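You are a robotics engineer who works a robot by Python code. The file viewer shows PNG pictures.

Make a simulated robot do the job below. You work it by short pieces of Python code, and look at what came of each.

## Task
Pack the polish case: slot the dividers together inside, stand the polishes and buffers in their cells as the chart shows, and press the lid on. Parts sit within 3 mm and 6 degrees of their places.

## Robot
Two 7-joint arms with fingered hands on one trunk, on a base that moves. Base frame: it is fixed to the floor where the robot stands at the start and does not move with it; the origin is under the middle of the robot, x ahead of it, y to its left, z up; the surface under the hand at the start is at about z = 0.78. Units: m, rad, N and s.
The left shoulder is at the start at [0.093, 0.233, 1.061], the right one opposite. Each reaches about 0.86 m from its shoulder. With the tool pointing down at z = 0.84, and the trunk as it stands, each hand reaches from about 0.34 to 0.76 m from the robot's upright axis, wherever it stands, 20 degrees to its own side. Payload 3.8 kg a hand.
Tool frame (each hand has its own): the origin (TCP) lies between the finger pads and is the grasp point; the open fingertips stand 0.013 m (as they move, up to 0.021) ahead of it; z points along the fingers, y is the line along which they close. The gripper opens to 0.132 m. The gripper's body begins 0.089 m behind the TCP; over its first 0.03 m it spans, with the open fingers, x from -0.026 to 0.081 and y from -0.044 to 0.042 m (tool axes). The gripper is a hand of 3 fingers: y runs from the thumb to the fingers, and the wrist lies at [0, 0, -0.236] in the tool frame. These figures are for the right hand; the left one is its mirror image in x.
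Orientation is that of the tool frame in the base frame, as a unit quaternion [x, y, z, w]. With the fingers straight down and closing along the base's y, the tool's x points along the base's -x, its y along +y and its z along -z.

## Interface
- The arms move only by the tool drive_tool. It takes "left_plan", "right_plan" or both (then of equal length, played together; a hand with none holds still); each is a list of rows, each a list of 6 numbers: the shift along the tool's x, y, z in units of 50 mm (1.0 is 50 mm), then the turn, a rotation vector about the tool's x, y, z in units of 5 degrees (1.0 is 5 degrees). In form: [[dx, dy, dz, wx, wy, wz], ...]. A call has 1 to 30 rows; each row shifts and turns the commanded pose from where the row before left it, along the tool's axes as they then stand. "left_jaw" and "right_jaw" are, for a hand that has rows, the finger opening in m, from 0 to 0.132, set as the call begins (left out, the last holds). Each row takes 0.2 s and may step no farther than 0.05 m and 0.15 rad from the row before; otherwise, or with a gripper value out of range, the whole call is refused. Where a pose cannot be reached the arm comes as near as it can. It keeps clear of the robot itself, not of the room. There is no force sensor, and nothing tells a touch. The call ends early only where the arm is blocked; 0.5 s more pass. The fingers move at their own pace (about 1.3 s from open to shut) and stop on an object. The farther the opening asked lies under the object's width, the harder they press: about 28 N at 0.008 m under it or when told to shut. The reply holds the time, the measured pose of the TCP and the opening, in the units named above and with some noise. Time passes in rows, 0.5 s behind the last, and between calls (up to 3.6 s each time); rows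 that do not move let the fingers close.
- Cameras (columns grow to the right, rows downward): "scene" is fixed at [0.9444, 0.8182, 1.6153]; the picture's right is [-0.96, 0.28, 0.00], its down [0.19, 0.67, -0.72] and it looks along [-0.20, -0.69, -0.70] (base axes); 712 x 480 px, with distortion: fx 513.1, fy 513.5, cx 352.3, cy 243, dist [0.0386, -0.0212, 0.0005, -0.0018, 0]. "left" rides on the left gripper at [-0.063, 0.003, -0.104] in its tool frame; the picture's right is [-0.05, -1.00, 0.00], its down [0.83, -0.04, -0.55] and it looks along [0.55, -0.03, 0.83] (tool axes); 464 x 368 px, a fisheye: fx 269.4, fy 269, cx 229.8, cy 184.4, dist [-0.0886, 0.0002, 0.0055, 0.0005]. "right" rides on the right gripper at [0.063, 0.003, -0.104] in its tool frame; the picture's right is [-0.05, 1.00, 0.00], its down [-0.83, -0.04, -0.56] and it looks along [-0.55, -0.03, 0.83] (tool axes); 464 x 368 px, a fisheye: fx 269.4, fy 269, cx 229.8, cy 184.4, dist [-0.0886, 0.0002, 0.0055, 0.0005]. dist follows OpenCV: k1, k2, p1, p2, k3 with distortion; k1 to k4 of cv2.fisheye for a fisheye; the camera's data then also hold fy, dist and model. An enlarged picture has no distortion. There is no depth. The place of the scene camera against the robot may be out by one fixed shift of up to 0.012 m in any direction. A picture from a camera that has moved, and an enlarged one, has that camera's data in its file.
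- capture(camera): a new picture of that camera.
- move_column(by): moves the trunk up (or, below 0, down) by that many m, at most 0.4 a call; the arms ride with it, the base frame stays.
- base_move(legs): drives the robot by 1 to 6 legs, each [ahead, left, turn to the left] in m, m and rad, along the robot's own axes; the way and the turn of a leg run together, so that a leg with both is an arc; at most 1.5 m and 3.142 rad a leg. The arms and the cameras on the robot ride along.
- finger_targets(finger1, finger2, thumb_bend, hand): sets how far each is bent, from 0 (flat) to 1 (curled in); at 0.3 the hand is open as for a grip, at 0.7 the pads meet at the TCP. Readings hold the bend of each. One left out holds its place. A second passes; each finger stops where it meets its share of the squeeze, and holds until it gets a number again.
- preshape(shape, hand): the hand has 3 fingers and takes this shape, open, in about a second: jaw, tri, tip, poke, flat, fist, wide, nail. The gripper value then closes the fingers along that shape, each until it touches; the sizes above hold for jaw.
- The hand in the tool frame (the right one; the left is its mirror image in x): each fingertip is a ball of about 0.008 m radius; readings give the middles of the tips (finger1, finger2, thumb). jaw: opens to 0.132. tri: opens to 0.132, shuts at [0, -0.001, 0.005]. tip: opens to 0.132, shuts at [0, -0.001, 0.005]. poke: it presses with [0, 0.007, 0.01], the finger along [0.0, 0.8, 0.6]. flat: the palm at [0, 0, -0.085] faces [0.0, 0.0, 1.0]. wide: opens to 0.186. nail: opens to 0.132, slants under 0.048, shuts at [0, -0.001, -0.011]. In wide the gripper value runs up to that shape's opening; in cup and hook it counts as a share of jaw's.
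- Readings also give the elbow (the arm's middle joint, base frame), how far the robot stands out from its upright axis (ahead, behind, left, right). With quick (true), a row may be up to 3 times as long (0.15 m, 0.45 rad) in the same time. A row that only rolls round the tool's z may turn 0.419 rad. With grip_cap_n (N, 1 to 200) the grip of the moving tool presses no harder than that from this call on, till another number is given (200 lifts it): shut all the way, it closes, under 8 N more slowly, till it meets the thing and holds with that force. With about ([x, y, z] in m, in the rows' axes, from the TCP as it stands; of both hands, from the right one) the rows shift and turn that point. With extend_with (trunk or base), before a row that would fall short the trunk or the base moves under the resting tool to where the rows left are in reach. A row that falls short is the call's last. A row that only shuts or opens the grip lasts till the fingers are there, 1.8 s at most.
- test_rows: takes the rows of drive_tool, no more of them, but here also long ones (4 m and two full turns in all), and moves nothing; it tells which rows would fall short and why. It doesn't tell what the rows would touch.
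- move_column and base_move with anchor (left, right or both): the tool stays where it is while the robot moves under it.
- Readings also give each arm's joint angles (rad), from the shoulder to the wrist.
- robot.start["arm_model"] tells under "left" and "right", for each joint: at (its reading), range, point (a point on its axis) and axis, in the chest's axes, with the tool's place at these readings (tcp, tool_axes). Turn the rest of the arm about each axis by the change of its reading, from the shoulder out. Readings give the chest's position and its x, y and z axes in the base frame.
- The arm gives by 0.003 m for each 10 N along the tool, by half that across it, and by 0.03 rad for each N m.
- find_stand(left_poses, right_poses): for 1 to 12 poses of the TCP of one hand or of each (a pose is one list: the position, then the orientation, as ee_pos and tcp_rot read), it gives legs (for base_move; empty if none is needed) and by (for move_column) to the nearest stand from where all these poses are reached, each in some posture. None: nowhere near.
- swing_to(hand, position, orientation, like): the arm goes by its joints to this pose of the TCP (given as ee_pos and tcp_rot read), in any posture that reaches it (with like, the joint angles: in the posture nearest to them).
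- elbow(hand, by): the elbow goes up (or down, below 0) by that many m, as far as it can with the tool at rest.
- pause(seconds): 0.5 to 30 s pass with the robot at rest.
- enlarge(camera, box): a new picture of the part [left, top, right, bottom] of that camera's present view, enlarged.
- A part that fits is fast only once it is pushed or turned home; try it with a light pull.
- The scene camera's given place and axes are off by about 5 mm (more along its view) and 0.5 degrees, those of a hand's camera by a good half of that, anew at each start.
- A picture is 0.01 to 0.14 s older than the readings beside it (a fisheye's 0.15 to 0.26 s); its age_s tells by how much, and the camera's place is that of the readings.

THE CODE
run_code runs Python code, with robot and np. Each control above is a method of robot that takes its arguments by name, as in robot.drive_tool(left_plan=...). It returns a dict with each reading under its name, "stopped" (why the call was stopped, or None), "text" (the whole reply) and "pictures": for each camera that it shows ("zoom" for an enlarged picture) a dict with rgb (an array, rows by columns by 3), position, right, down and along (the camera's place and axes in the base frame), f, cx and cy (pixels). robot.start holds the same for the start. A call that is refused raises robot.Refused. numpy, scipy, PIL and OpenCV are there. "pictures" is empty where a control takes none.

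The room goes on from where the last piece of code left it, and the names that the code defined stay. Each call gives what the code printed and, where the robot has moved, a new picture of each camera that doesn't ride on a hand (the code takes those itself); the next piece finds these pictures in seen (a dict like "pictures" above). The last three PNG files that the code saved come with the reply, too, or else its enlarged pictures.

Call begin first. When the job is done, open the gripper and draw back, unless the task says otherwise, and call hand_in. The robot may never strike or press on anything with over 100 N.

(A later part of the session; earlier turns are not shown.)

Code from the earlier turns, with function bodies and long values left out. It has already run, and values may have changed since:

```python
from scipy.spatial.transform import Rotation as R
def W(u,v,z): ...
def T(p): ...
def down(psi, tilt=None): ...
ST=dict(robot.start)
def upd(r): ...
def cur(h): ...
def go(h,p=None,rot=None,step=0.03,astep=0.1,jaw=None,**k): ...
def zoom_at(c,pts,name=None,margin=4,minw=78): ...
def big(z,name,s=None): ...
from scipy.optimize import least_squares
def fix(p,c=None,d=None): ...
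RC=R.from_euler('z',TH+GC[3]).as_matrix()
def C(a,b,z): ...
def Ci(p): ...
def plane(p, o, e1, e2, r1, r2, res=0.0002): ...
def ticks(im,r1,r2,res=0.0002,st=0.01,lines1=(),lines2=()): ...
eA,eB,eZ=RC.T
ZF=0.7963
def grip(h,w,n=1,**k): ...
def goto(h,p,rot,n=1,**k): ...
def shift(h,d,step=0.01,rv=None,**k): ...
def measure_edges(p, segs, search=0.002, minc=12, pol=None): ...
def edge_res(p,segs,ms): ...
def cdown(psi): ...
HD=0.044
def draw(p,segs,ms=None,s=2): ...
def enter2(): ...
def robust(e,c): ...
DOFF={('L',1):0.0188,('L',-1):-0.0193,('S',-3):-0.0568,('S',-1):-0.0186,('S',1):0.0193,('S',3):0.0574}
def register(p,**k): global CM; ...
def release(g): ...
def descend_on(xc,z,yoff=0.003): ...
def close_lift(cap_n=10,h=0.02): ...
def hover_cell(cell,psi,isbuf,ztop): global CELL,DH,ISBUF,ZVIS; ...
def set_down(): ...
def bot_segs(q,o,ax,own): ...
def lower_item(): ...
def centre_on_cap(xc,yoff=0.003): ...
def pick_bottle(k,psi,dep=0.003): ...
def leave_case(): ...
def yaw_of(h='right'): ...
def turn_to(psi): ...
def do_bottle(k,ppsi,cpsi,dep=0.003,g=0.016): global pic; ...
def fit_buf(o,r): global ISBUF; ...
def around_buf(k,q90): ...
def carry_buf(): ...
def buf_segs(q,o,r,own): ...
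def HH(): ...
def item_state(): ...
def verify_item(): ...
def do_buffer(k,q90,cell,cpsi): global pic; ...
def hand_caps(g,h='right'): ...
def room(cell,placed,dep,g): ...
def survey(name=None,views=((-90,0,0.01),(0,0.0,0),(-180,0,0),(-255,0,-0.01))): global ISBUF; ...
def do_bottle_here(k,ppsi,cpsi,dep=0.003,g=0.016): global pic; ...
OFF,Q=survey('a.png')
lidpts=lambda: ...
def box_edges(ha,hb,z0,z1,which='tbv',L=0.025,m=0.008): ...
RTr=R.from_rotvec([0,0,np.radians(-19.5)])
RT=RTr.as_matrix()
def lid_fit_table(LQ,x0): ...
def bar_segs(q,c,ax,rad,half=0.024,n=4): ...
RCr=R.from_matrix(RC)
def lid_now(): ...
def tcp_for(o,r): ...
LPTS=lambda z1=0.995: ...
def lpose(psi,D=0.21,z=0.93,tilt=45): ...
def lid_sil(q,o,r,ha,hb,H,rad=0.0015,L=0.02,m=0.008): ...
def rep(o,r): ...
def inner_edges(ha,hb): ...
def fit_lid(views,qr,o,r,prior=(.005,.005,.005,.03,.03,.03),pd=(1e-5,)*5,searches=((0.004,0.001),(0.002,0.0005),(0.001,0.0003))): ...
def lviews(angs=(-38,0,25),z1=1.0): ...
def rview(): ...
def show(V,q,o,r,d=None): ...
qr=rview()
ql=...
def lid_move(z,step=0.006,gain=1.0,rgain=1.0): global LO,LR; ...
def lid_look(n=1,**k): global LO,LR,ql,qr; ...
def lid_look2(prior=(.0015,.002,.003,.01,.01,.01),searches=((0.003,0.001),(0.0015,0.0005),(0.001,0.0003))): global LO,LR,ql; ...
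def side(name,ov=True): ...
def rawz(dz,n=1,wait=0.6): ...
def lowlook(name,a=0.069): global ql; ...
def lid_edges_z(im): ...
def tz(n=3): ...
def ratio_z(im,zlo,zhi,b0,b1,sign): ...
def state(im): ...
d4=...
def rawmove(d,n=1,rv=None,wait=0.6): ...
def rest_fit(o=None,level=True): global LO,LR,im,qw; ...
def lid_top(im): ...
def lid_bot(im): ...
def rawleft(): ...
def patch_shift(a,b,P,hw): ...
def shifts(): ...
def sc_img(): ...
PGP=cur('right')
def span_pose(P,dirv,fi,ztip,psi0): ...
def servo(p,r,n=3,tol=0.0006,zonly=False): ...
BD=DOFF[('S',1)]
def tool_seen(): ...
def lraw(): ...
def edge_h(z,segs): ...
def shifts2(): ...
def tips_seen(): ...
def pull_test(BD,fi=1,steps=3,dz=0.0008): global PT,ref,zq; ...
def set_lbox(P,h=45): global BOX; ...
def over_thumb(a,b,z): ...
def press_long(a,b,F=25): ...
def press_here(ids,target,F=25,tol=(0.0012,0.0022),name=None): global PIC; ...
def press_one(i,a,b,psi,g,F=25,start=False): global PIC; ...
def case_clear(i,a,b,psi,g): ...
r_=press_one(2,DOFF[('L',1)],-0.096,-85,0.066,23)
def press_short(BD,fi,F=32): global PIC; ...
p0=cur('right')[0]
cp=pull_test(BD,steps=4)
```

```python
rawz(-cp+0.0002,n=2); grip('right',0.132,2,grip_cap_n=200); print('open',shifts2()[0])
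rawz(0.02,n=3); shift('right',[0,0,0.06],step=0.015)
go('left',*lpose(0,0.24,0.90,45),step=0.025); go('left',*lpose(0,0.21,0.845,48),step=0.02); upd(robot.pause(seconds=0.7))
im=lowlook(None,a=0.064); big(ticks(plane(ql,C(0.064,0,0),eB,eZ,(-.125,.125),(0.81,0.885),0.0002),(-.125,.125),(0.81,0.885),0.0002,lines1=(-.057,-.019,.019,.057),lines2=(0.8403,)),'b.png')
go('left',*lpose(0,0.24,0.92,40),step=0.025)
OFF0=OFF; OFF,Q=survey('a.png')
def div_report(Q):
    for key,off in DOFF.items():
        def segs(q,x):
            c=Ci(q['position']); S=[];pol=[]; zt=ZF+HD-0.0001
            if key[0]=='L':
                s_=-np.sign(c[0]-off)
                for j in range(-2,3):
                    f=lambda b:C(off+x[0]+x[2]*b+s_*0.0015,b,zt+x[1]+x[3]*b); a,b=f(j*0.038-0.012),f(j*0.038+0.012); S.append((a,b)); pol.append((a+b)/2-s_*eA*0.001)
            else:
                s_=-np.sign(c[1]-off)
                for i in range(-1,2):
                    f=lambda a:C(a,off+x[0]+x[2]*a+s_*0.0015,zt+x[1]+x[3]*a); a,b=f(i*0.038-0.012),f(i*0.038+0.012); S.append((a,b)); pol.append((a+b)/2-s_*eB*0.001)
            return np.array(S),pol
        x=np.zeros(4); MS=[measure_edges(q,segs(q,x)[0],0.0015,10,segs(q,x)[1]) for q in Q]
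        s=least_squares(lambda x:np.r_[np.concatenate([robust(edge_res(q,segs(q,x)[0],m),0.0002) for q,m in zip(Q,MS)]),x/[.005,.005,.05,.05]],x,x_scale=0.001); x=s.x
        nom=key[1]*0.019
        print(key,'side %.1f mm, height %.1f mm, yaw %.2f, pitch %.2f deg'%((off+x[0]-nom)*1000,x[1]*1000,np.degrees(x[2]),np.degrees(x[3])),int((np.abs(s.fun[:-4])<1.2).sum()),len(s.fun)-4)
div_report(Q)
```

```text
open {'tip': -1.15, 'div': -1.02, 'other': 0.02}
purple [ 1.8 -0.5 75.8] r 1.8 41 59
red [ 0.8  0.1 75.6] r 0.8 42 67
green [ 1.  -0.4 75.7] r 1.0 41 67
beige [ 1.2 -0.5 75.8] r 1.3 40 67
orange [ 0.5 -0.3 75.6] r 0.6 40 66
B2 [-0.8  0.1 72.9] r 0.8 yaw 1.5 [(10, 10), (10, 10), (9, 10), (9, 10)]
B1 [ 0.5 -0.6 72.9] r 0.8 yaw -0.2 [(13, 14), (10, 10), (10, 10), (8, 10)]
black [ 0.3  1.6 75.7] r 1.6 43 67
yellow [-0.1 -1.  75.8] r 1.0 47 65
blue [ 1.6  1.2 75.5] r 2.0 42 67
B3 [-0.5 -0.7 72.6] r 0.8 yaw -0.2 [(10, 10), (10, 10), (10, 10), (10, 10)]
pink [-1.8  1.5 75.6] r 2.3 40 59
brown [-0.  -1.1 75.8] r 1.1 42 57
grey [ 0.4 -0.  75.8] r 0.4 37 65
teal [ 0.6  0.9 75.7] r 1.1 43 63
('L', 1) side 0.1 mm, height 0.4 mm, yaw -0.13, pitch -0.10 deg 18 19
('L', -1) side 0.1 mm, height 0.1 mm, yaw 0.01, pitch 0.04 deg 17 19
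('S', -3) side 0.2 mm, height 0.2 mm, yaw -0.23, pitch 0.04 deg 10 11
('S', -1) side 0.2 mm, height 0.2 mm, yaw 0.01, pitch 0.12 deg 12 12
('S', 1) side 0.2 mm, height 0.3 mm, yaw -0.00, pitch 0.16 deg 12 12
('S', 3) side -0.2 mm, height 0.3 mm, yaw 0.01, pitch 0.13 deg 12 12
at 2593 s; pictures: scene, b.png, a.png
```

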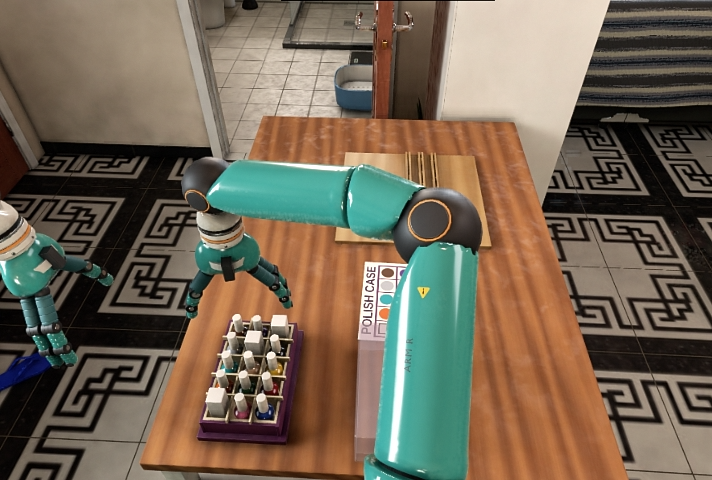

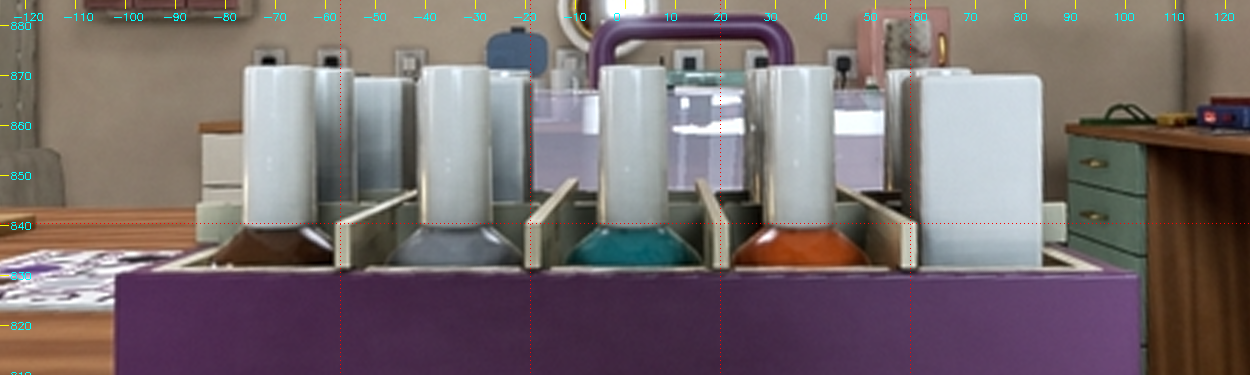

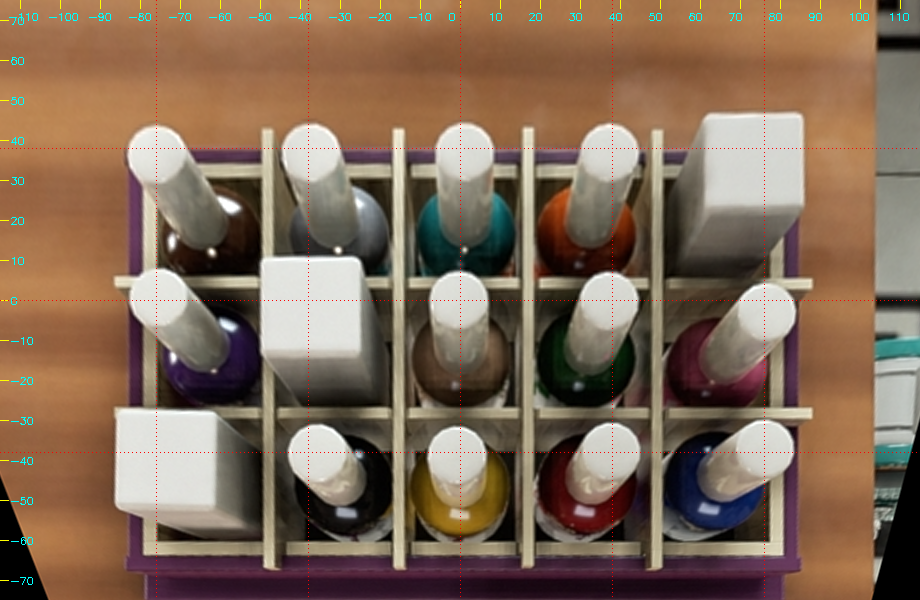

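```python
go('right',C(0,0,1.0),cur('right')[1]); turn_to(-90); go('right',C(0,0,1.0),cdown(-90),astep=0.12)
PP=PGP[0].copy()
go('right',PP*[1,1,0]+[0,0,0.99],down(-90),jaw=0.035); go('right',PP*[1,1,0]+[0,0,0.92],down(-90),step=0.012)
goto('right',PP*[1,1,0]+[0,0,0.8965],down(-90),n=1,step=0.006); upd(robot.pause(seconds=0.5))
q=fix(zoom_at('right',[PP+RT@[a,b,z] for a in(-.03,.03) for b in(-.05,.05) for z in (-0.03,0.0)]))
p,r=cur('right'); print(T(p),T(PP))
x=np.array([T(PP)[0],0.0])
for search,c in((0.003,0.001),(0.001,0.0003)):
    mod=lambda y:bar_segs(q,W(y[0],T(PP)[1],0.894),RT@np.array([-np.sin(y[1]),np.cos(y[1]),0]),0.0058,0.022)
    ms=measure_edges(q,mod(x),search,5); x=least_squares(lambda y:robust(edge_res(q,mod(y),ms),c),x,x_scale=0.001).x
print(x,len(ms))
big(draw(q,mod(x),None,2),'a.png')
```

```text
[0.5715 0.6374 0.8964] [0.5711 0.6379 0.8963]
[0.5723 0.0172] 8
at 2605 s; pictures: scene, a.png
```

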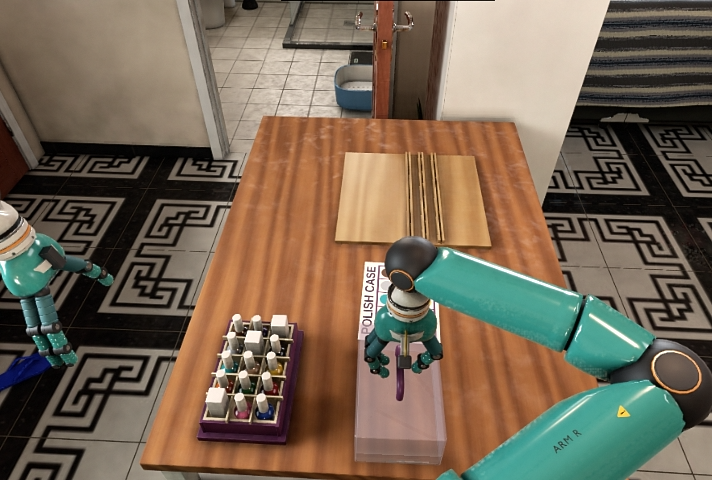

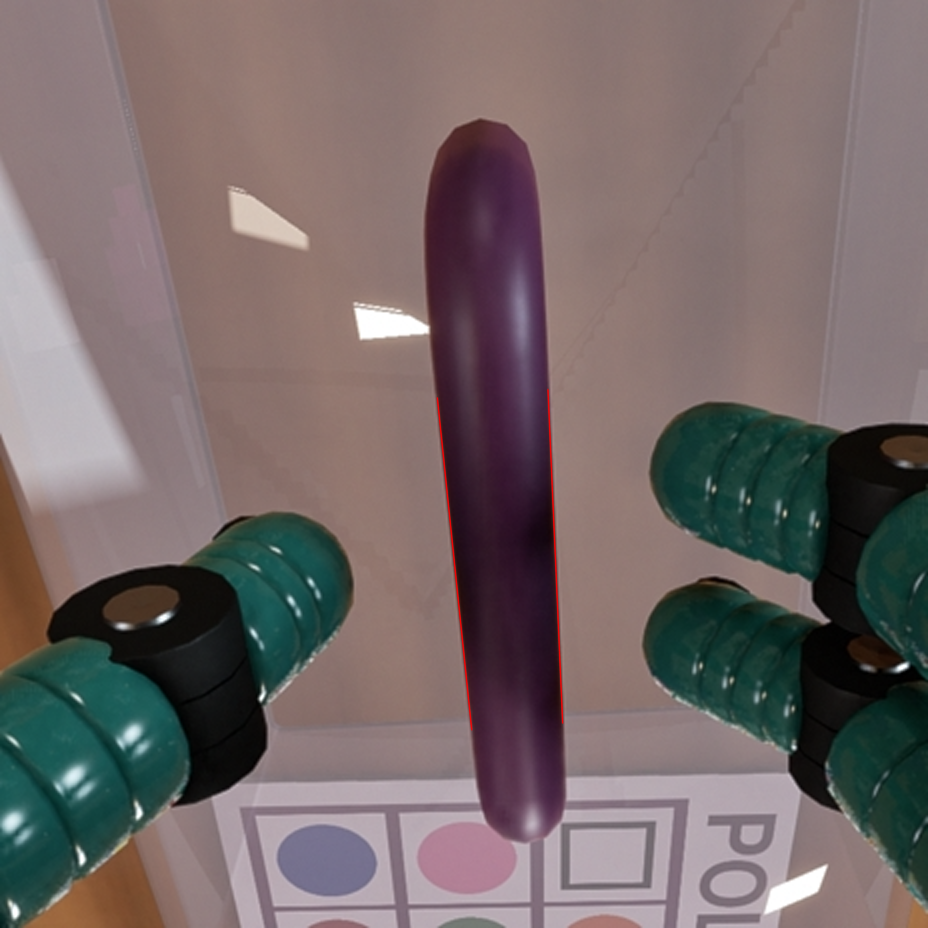

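```python
grip('right',0.0,3,grip_cap_n=15); upd(robot.pause(seconds=0.5)); PG,RG=cur('right'); print(ST['right_finger_gap'],T(PG))
LH=[RG.inv().apply(W(0.5718,0.6379,0.780)-PG), RG.inv()*RTr*R.from_rotvec([0,0,0.008])]
shift('right',[0,0,0.02],step=0.005); print(ST['right_finger_gap'])
assert 0.005<ST['right_finger_gap']<0.011
go('right',cur('right')[0]*[1,1,0]+[0,0,1.02],None,step=0.012)
pt,rt=tcp_for(C(0,0,0.902),RCr); go('right',pt,rt,step=0.015,astep=0.05)
go('left',*lpose(10,0.27,0.95,35),step=0.025); go('left',*lpose(25,0.25,0.93,42),step=0.025); upd(robot.pause(seconds=0.8))
LD=np.array([0.0690,0.1072,0.086,0.0025,0.0018])
LO,LR=lid_now(); lid_look(2,searches=((0.005,0.0015),(0.003,0.001),(0.0015,0.0005),(0.001,0.0003)))
show([ql],qr,LO,LR)
```

```text
0.0087 [0.5716 0.6375 0.8961]
0.0086
  moved vs predicted [ 1.4 -2.3 -0.5] [(30, 40), (22, 22)] reg 21 25 gap 0.0086 tcp z 1.0163
  lid bottom centre [  1.3  -4.8 103.7] rot(A,B,Z) deg [-0.67 -1.35 -0.36]
  moved vs predicted [-0. -0. -0.] [(29, 40), (22, 22)] reg 21 25 gap 0.0086 tcp z 1.0163
  lid bottom centre [  1.3  -4.8 103.7] rot(A,B,Z) deg [-0.64 -1.39 -0.38]
at 2618 s; pictures: scene, b.png
```

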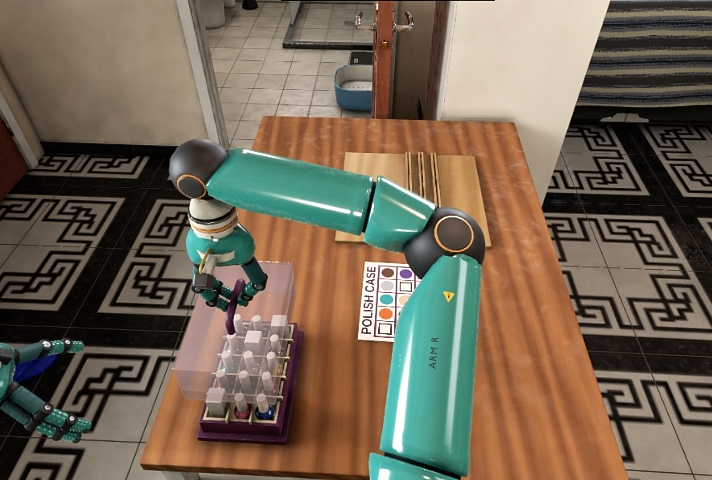

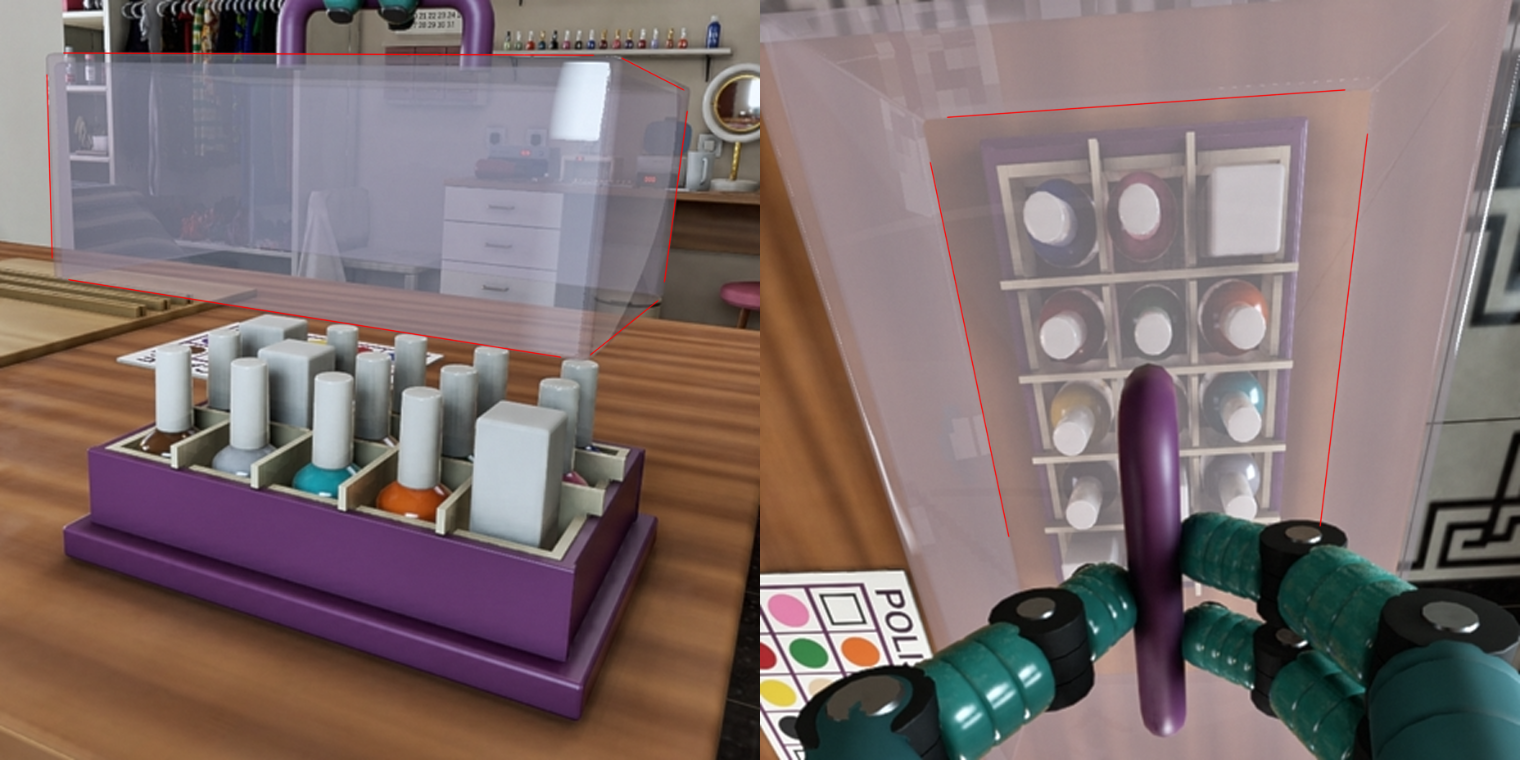

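```python
SR=((0.003,0.001),(0.0015,0.0005),(0.001,0.0003))
lid_move(0.888,gain=0.9,rgain=0.6); lid_look(searches=SR)
def centred(t=0.002): return np.abs(Ci(LO)[:2]).max()<t
if centred(0.004):
    lid_move(0.862,gain=0.6,rgain=0.4); lid_look(searches=SR)
    lid_move(0.847,step=0.004,gain=0.6,rgain=0.3); lid_look(searches=SR)
show([ql],qr,LO,LR)
```

```text
moved vs predicted [-1.   0.3 -1.8] [(31, 40), (22, 22)] reg 21 25 gap 0.0086 tcp z 1.0058
  lid bottom centre [ 1.6 -0.5 91.4] rot(A,B,Z) deg [-0.36 -1.21 -0.41]
  moved vs predicted [1.8 0.6 1.3] [(27, 40), (22, 22)] reg 21 19 gap 0.0086 tcp z 0.9803
  lid bottom centre [-0.3 -0.8 67.2] rot(A,B,Z) deg [-0.68 -0.06 -0.43]
  moved vs predicted [-3.1  1.8 -0.9] [(28, 40), (22, 22)] reg 17 20 gap 0.0078 tcp z 0.9646
  lid bottom centre [-2.6  3.4 50.6] rot(A,B,Z) deg [ 1.11  1.18 -0.14]
at 2624 s; pictures: scene, b.png
```

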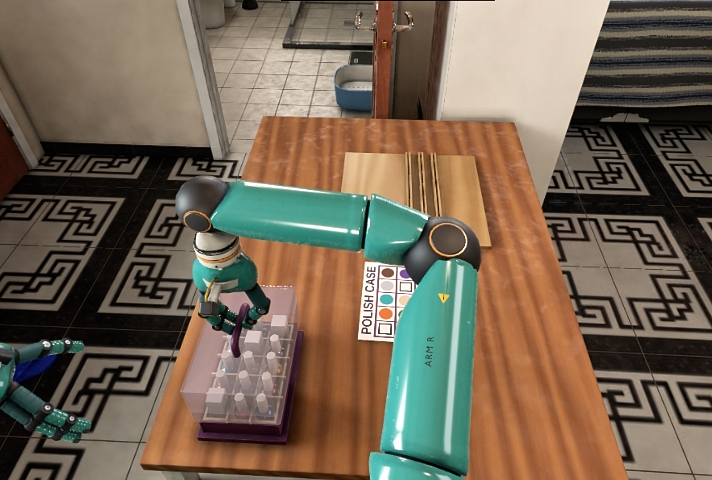

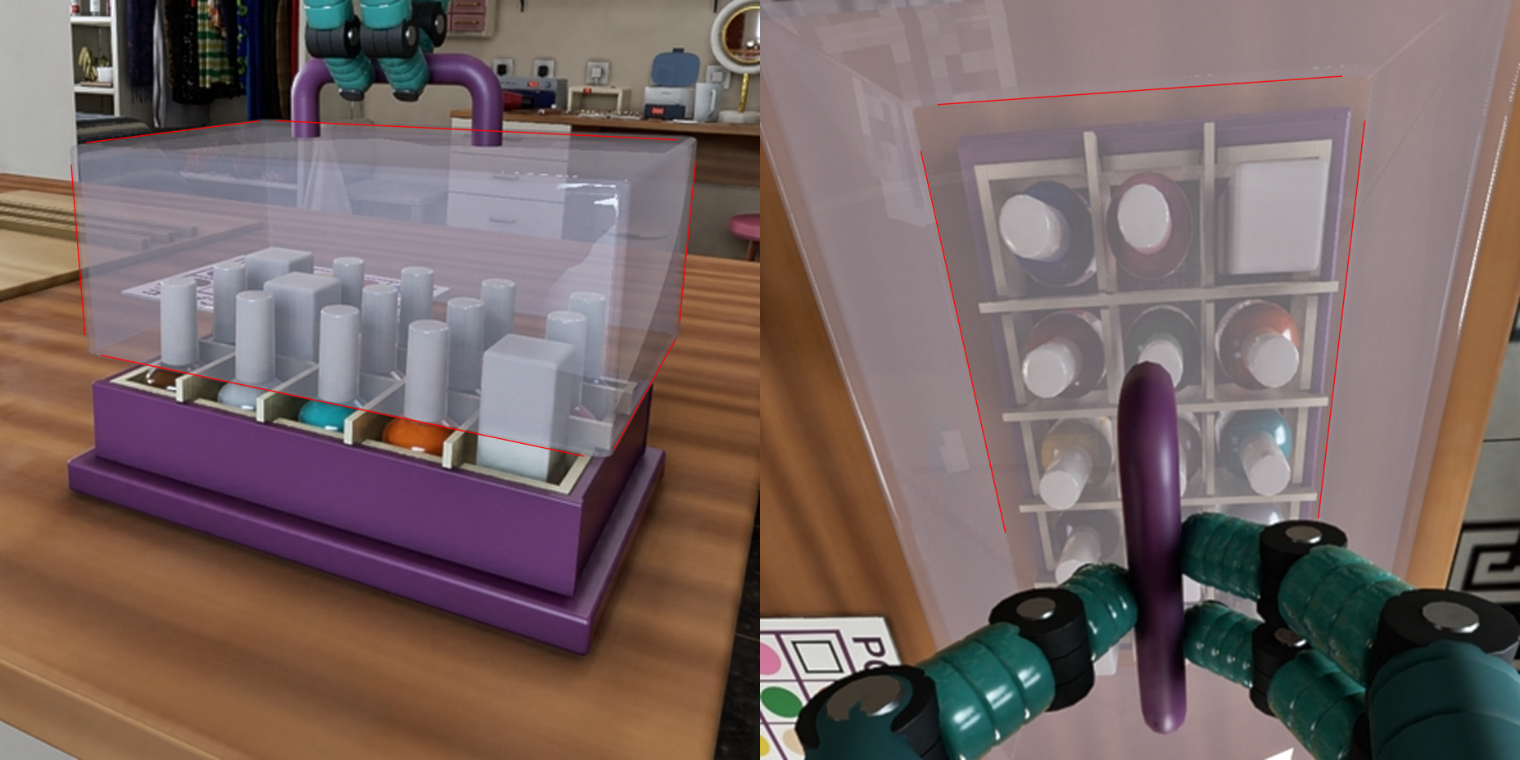

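```python
upd(robot.pause(seconds=1.0)); lid_look(searches=SR)
for k in range(4):
    a=np.degrees((RCr.inv()*LR).as_rotvec())
    if centred(0.0011) and np.abs(a).max()<0.7: break
    lid_move(0.8465,step=0.002,gain=0.7,rgain=0.5); lid_look(searches=SR)
show([ql],qr,LO,LR)
```

```text
moved vs predicted [ 1.2 -1.5  0.9] [(27, 40), (14, 22)] reg 17 20 gap 0.0083 tcp z 0.9647
  lid bottom centre [-1.3  1.9 51.5] rot(A,B,Z) deg [-0.28  1.   -0.04]
  moved vs predicted [ 0.5 -0.   0.7] [(27, 40), (17, 22)] reg 17 20 gap 0.0083 tcp z 0.9627
  lid bottom centre [ 0.8  0.9 50.2] rot(A,B,Z) deg [-0.37  0.25  0.18]
at 2626 s; pictures: scene, b.png
```

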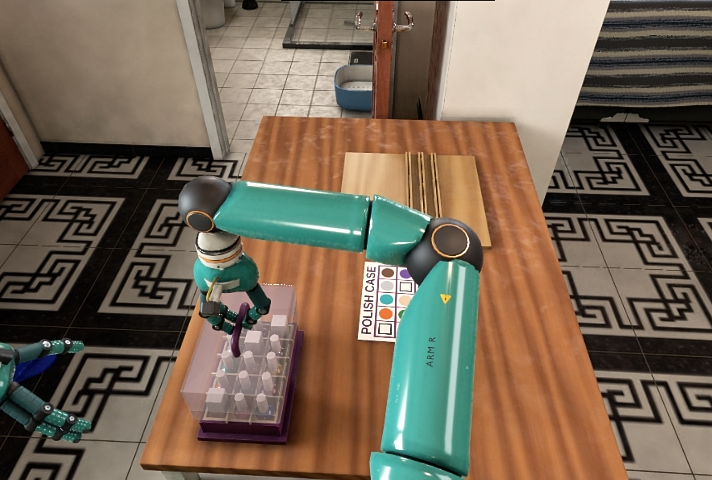

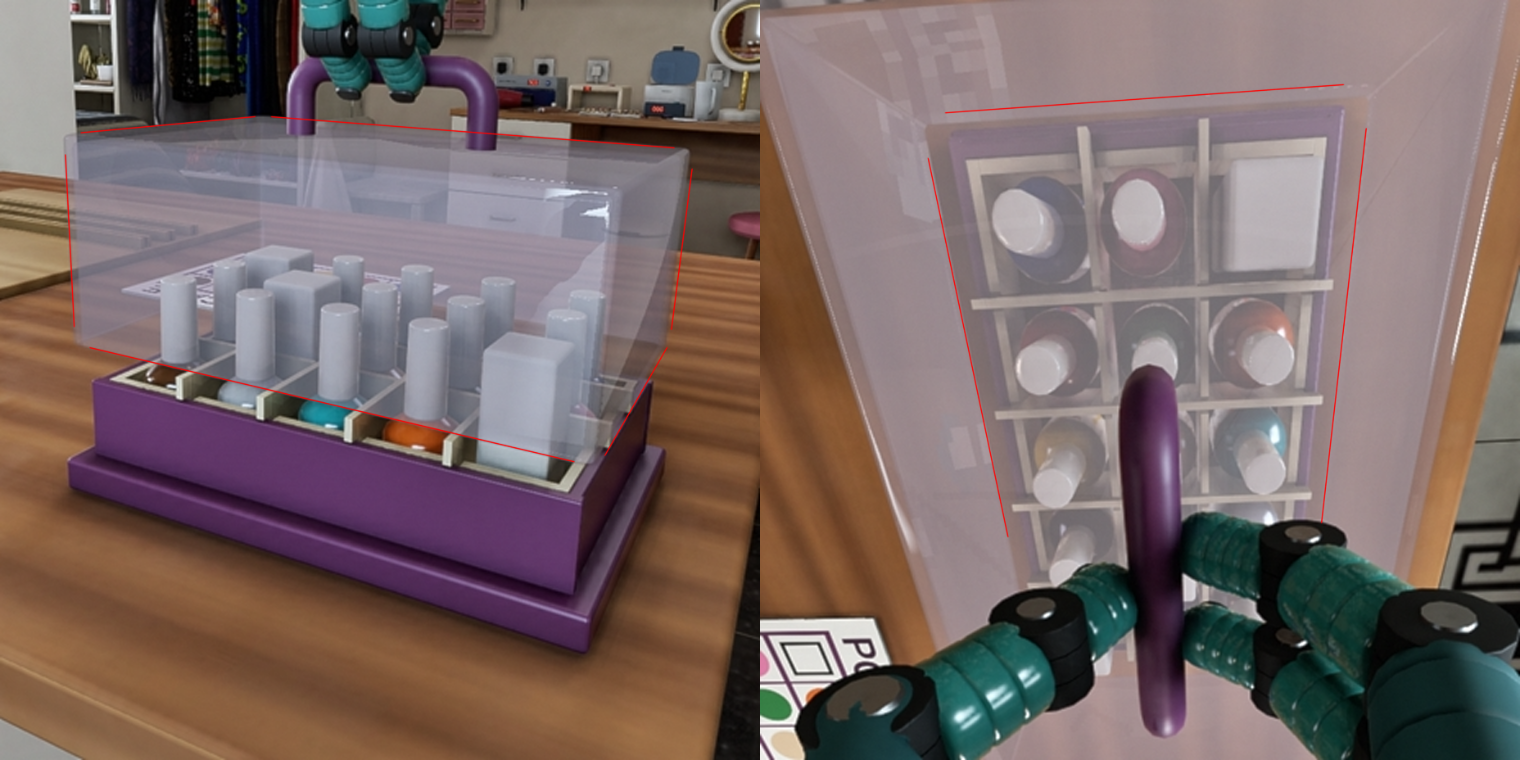

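```python
ims=[]
for k in range(5):
    upd(robot.pause(seconds=0.6+0.17*k)); lid_look(searches=((0.004,0.0015),)+SR); ims.append(qr['rgb'][:150])
show([ql],qr,LO,LR); big(np.vstack(ims),'a.png',1.6)
```

```text
moved vs predicted [-0.6 -2.4 -0.3] [(23, 40), (22, 22)] reg 17 20 gap 0.0083 tcp z 0.9630
  lid bottom centre [ 0.2 -1.5 49.8] rot(A,B,Z) deg [-0.56 -0.   -0.17]
  moved vs predicted [ 0.  -0.   0.1] [(24, 40), (22, 22)] reg 17 20 gap 0.0083 tcp z 0.9630
  lid bottom centre [ 0.2 -1.5 50. ] rot(A,B,Z) deg [-0.55  0.01 -0.17]
  moved vs predicted [ 0.  0. -0.] [(24, 40), (22, 22)] reg 17 20 gap 0.0083 tcp z 0.9629
  lid bottom centre [ 0.2 -1.4 50. ] rot(A,B,Z) deg [-0.54  0.   -0.16]
  moved vs predicted [-0. -0. -0.] [(24, 40), (22, 22)] reg 17 21 gap 0.0083 tcp z 0.9629
  lid bottom centre [ 0.2 -1.5 49.9] rot(A,B,Z) deg [-0.55  0.   -0.17]
  moved vs predicted [ 0.  0. -0.] [(24, 40), (22, 22)] reg 17 20 gap 0.0083 tcp z 0.9629
  lid bottom centre [ 0.2 -1.5 49.9] rot(A,B,Z) deg [-0.56  0.01 -0.16]
at 2631 s; pictures: scene, b.png, a.png
```

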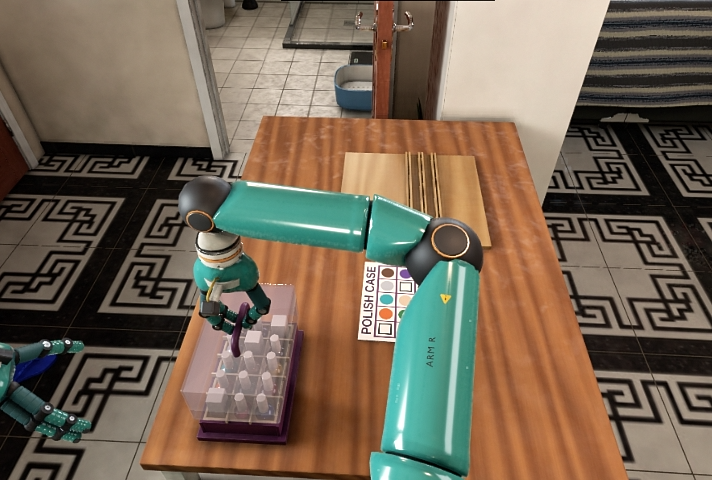

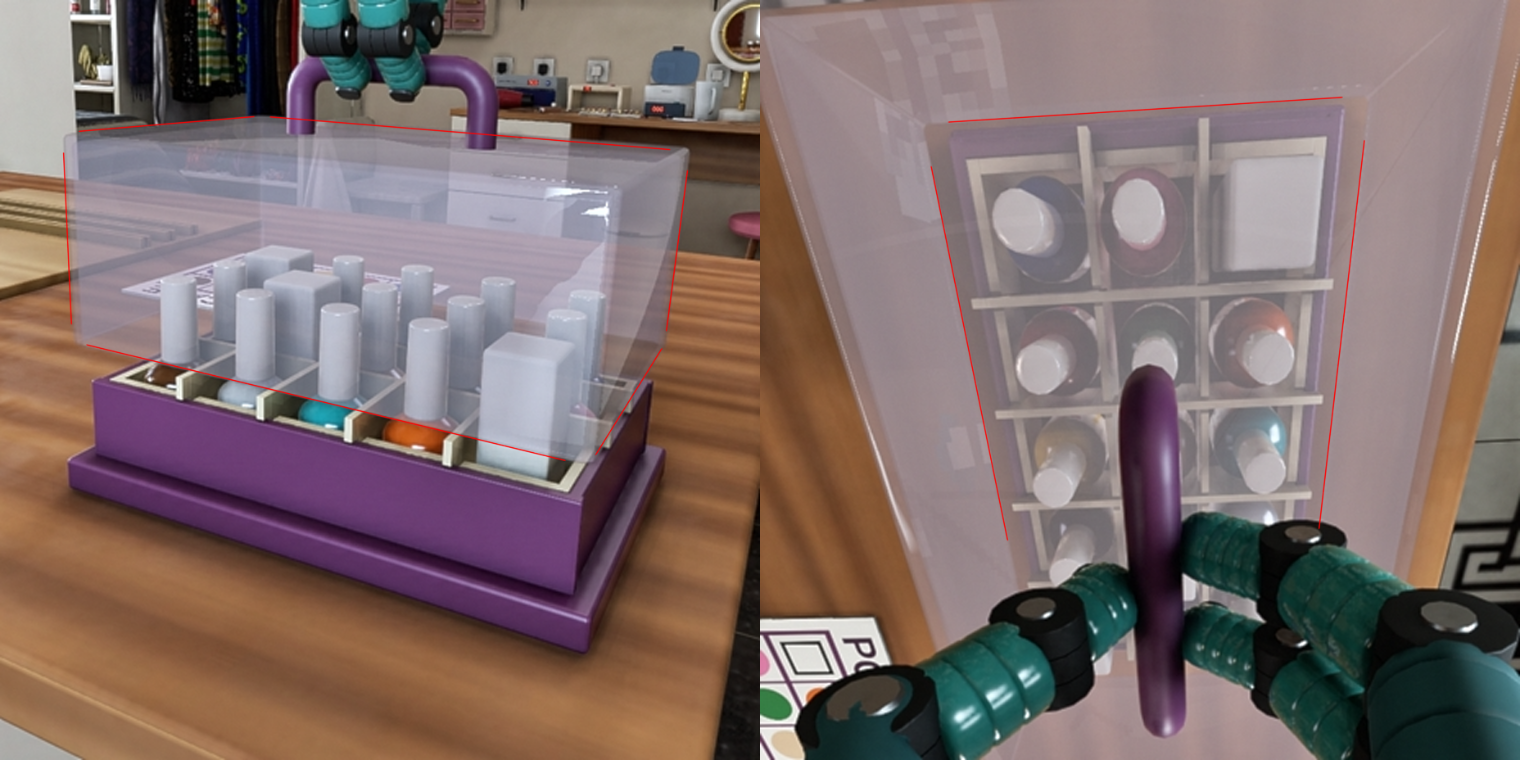

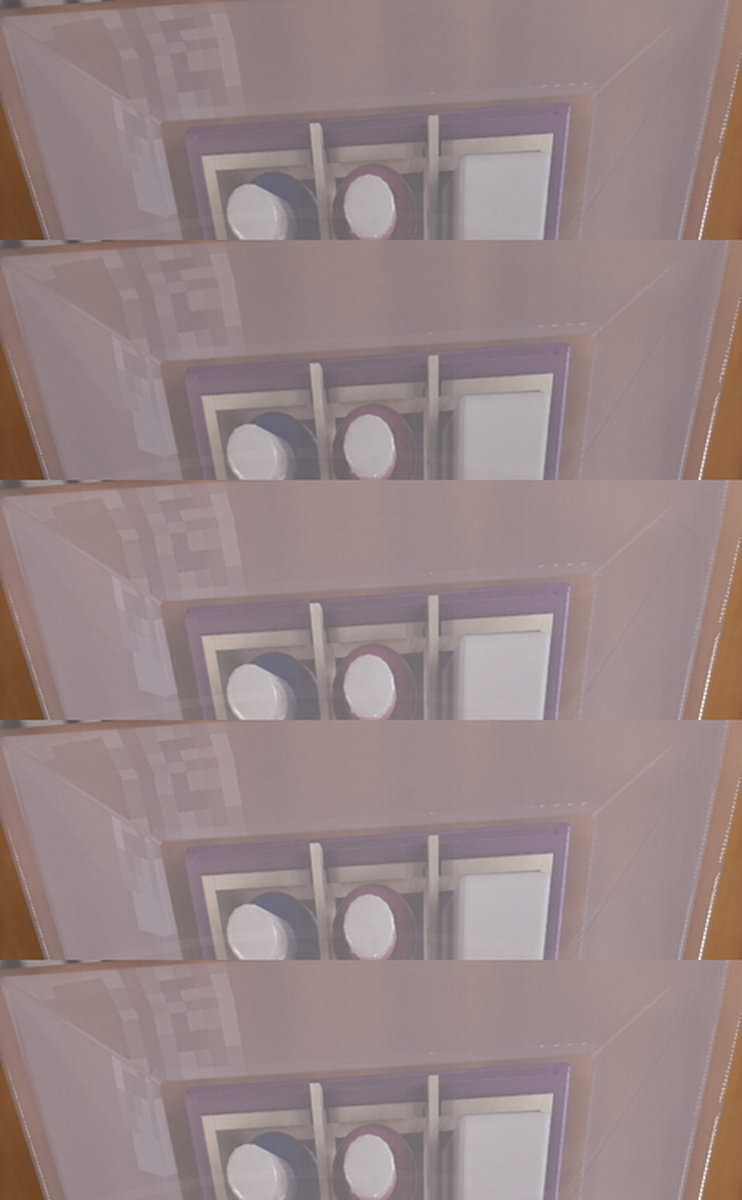

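```python
SR4=((0.004,0.0015),)+SR
lid_move(0.8445,step=0.002,gain=0.8,rgain=0.0); upd(robot.pause(seconds=1)); lid_look(searches=SR4)
for zt in (0.837,0.828,0.820):
    if not centred(0.0017): print('not centred'); break
    lid_move(zt,step=0.002,gain=0.6,rgain=0.0); upd(robot.pause(seconds=0.8)); lid_look(searches=SR)
    if abs(LO[2]-zt)>0.003: print('held up'); break
show([ql],qr,LO,LR)
```

```text
moved vs predicted [ 1.4  0.4 -0.8] [(25, 40), (22, 22)] reg 17 20 gap 0.0083 tcp z 0.9618
  lid bottom centre [-0.8 -0.4 48.1] rot(A,B,Z) deg [-0.52  0.03 -0.03]
  moved vs predicted [-2.   1.4 -0.5] [(28, 40), (21, 22)] reg 18 21 gap 0.0077 tcp z 0.9543
  lid bottom centre [ 0.1  2.3 40. ] rot(A,B,Z) deg [-0.22  1.52  0.58]
not centred
at 2636 s; pictures: scene, b.png
```

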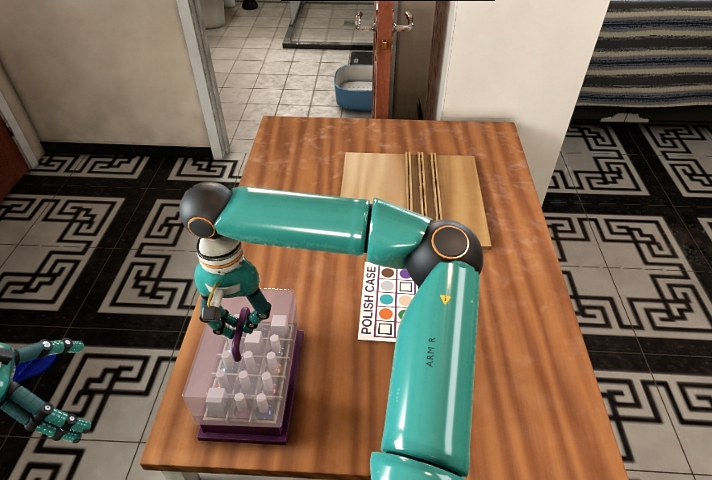

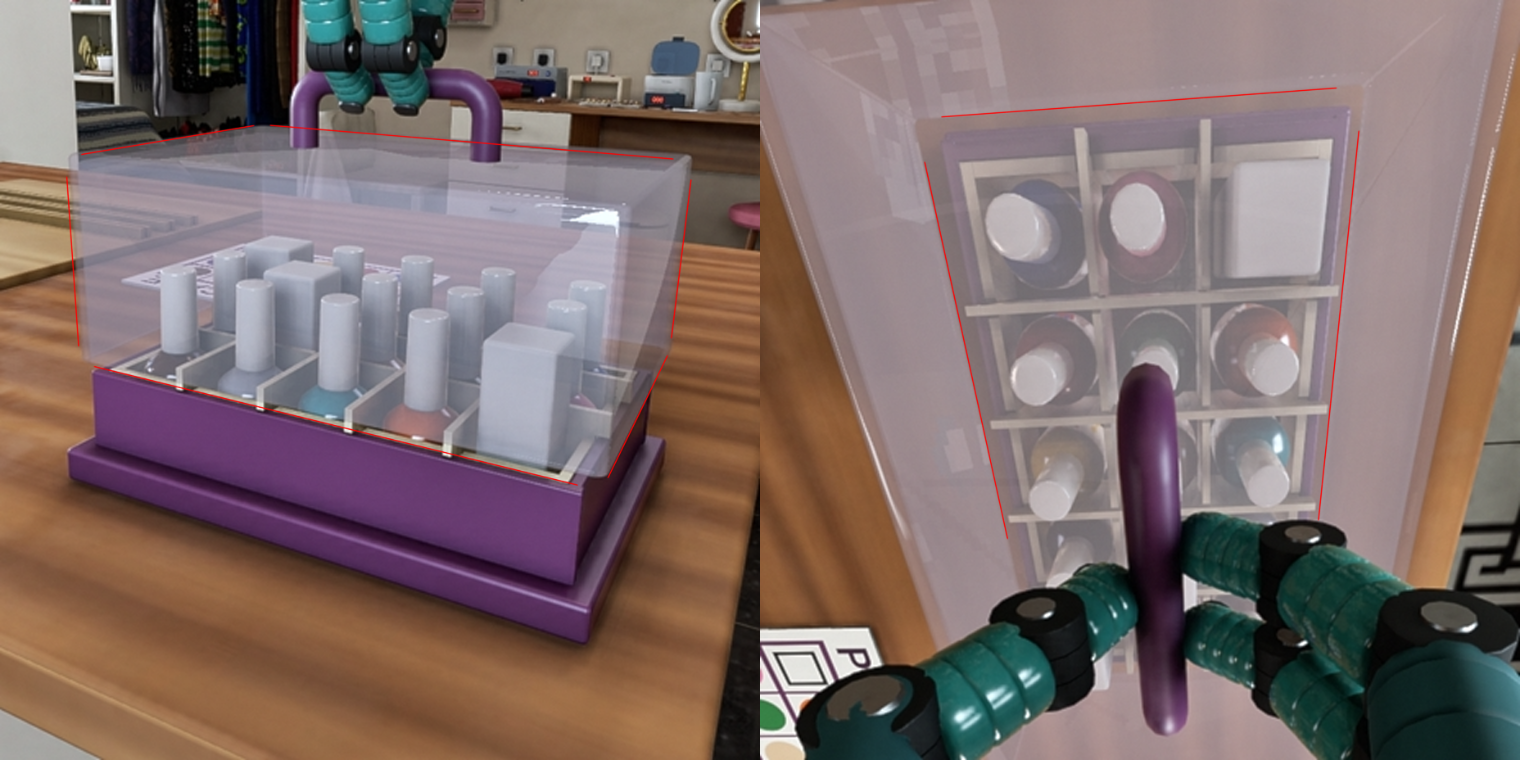

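```python
rawmove(-0.0015*eB); LO=LO-0.0015*eB; upd(robot.pause(seconds=0.8)); lid_look(searches=SR)
for zt in (0.827,0.818):
    if not centred(0.0018): print('not centred'); break
    lid_move(zt,step=0.002,gain=0.5,rgain=0.0); upd(robot.pause(seconds=0.8)); lid_look(searches=SR)
    if abs(LO[2]-zt)>0.003: print('held up'); break
show([ql],qr,LO,LR)
```

```text
moved vs predicted [ 0.2 -0.6  0.4] [(28, 40), (22, 22)] reg 17 21 gap 0.0077 tcp z 0.9534
  lid bottom centre [ 0.2  0.2 40.4] rot(A,B,Z) deg [-0.06  1.79  0.56]
  moved vs predicted [ 0.1 -0.  -1.1] [(25, 40), (21, 22)] reg 16 19 gap 0.0077 tcp z 0.9451
  lid bottom centre [-0.1  0.2 31. ] rot(A,B,Z) deg [-0.36  0.37  0.54]
  moved vs predicted [0.4 0.5 1.1] [(34, 40), (16, 22)] reg 16 16 gap 0.0077 tcp z 0.9359
  lid bottom centre [-0.6  0.2 22.8] rot(A,B,Z) deg [0.31 0.75 0.55]
at 2643 s; pictures: scene, b.png
```

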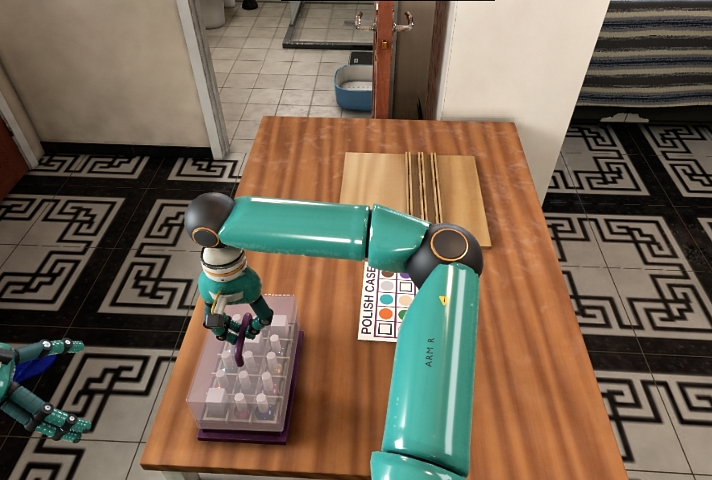

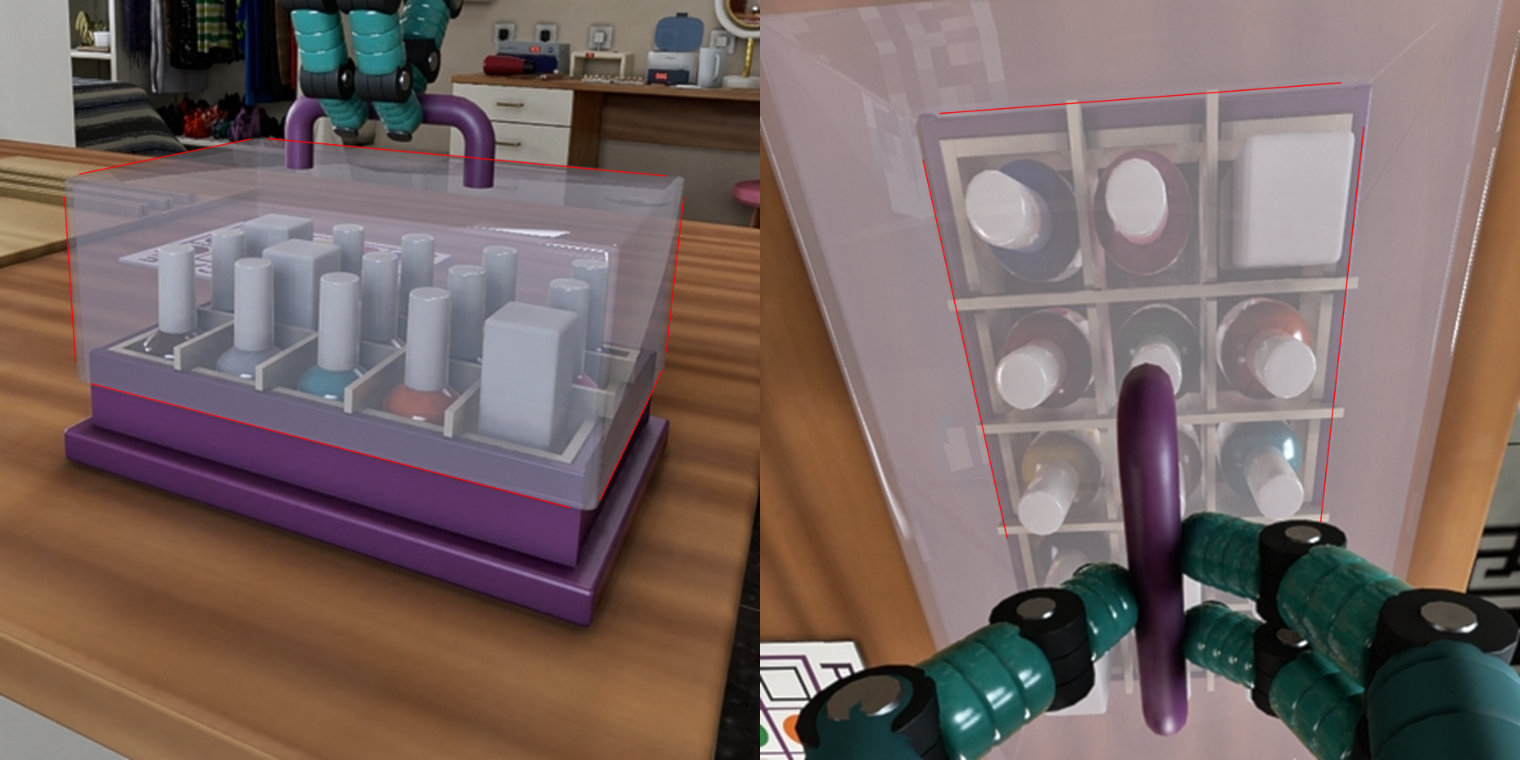

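```python
go('left',*lpose(0,0.24,0.90,45),step=0.025); go('left',*lpose(0,0.21,0.845,48),step=0.02); upd(robot.pause(seconds=0.7))
LD=np.r_[d4]
rawmove([0,0,-0.018],6); im=lowlook(None); b=lid_bot(im); print(b,np.round(Ci(cur('right')[0])*1000,1))
h=np.mean(b)/1000-0.7967
if 0<h<0.009: rawmove([0,0,-h-0.0008],3)
rest_fit(); print(lid_bot(im)); big(im,'a.png')
big(zoom_at('scene',[C(x,0.11,zz) for x in(-.08,.08) for zz in(0.78,0.84)]),'c.png',1.6)
```

```text
[801.55, 801.56, 801.65] [  1.1  -0.9 917.9]
reg None 9 12 0 d [-0.62 -2.12  1.19  1.23 -0.19 -0.76] med 4.5e-05
  lid bottom centre [-0.5  0.5 -0.4] rot(A,B,Z) deg [-0.1  -0.1   0.67]
    [(21, 28), (8, 32)] 14 9 ('lid edge', [796.63, 793.43]) tcp [  0.5   0.9 912.7]
[796.63, 796.65, 796.69]
at 2651 s; pictures: scene, a.png, c.png
```

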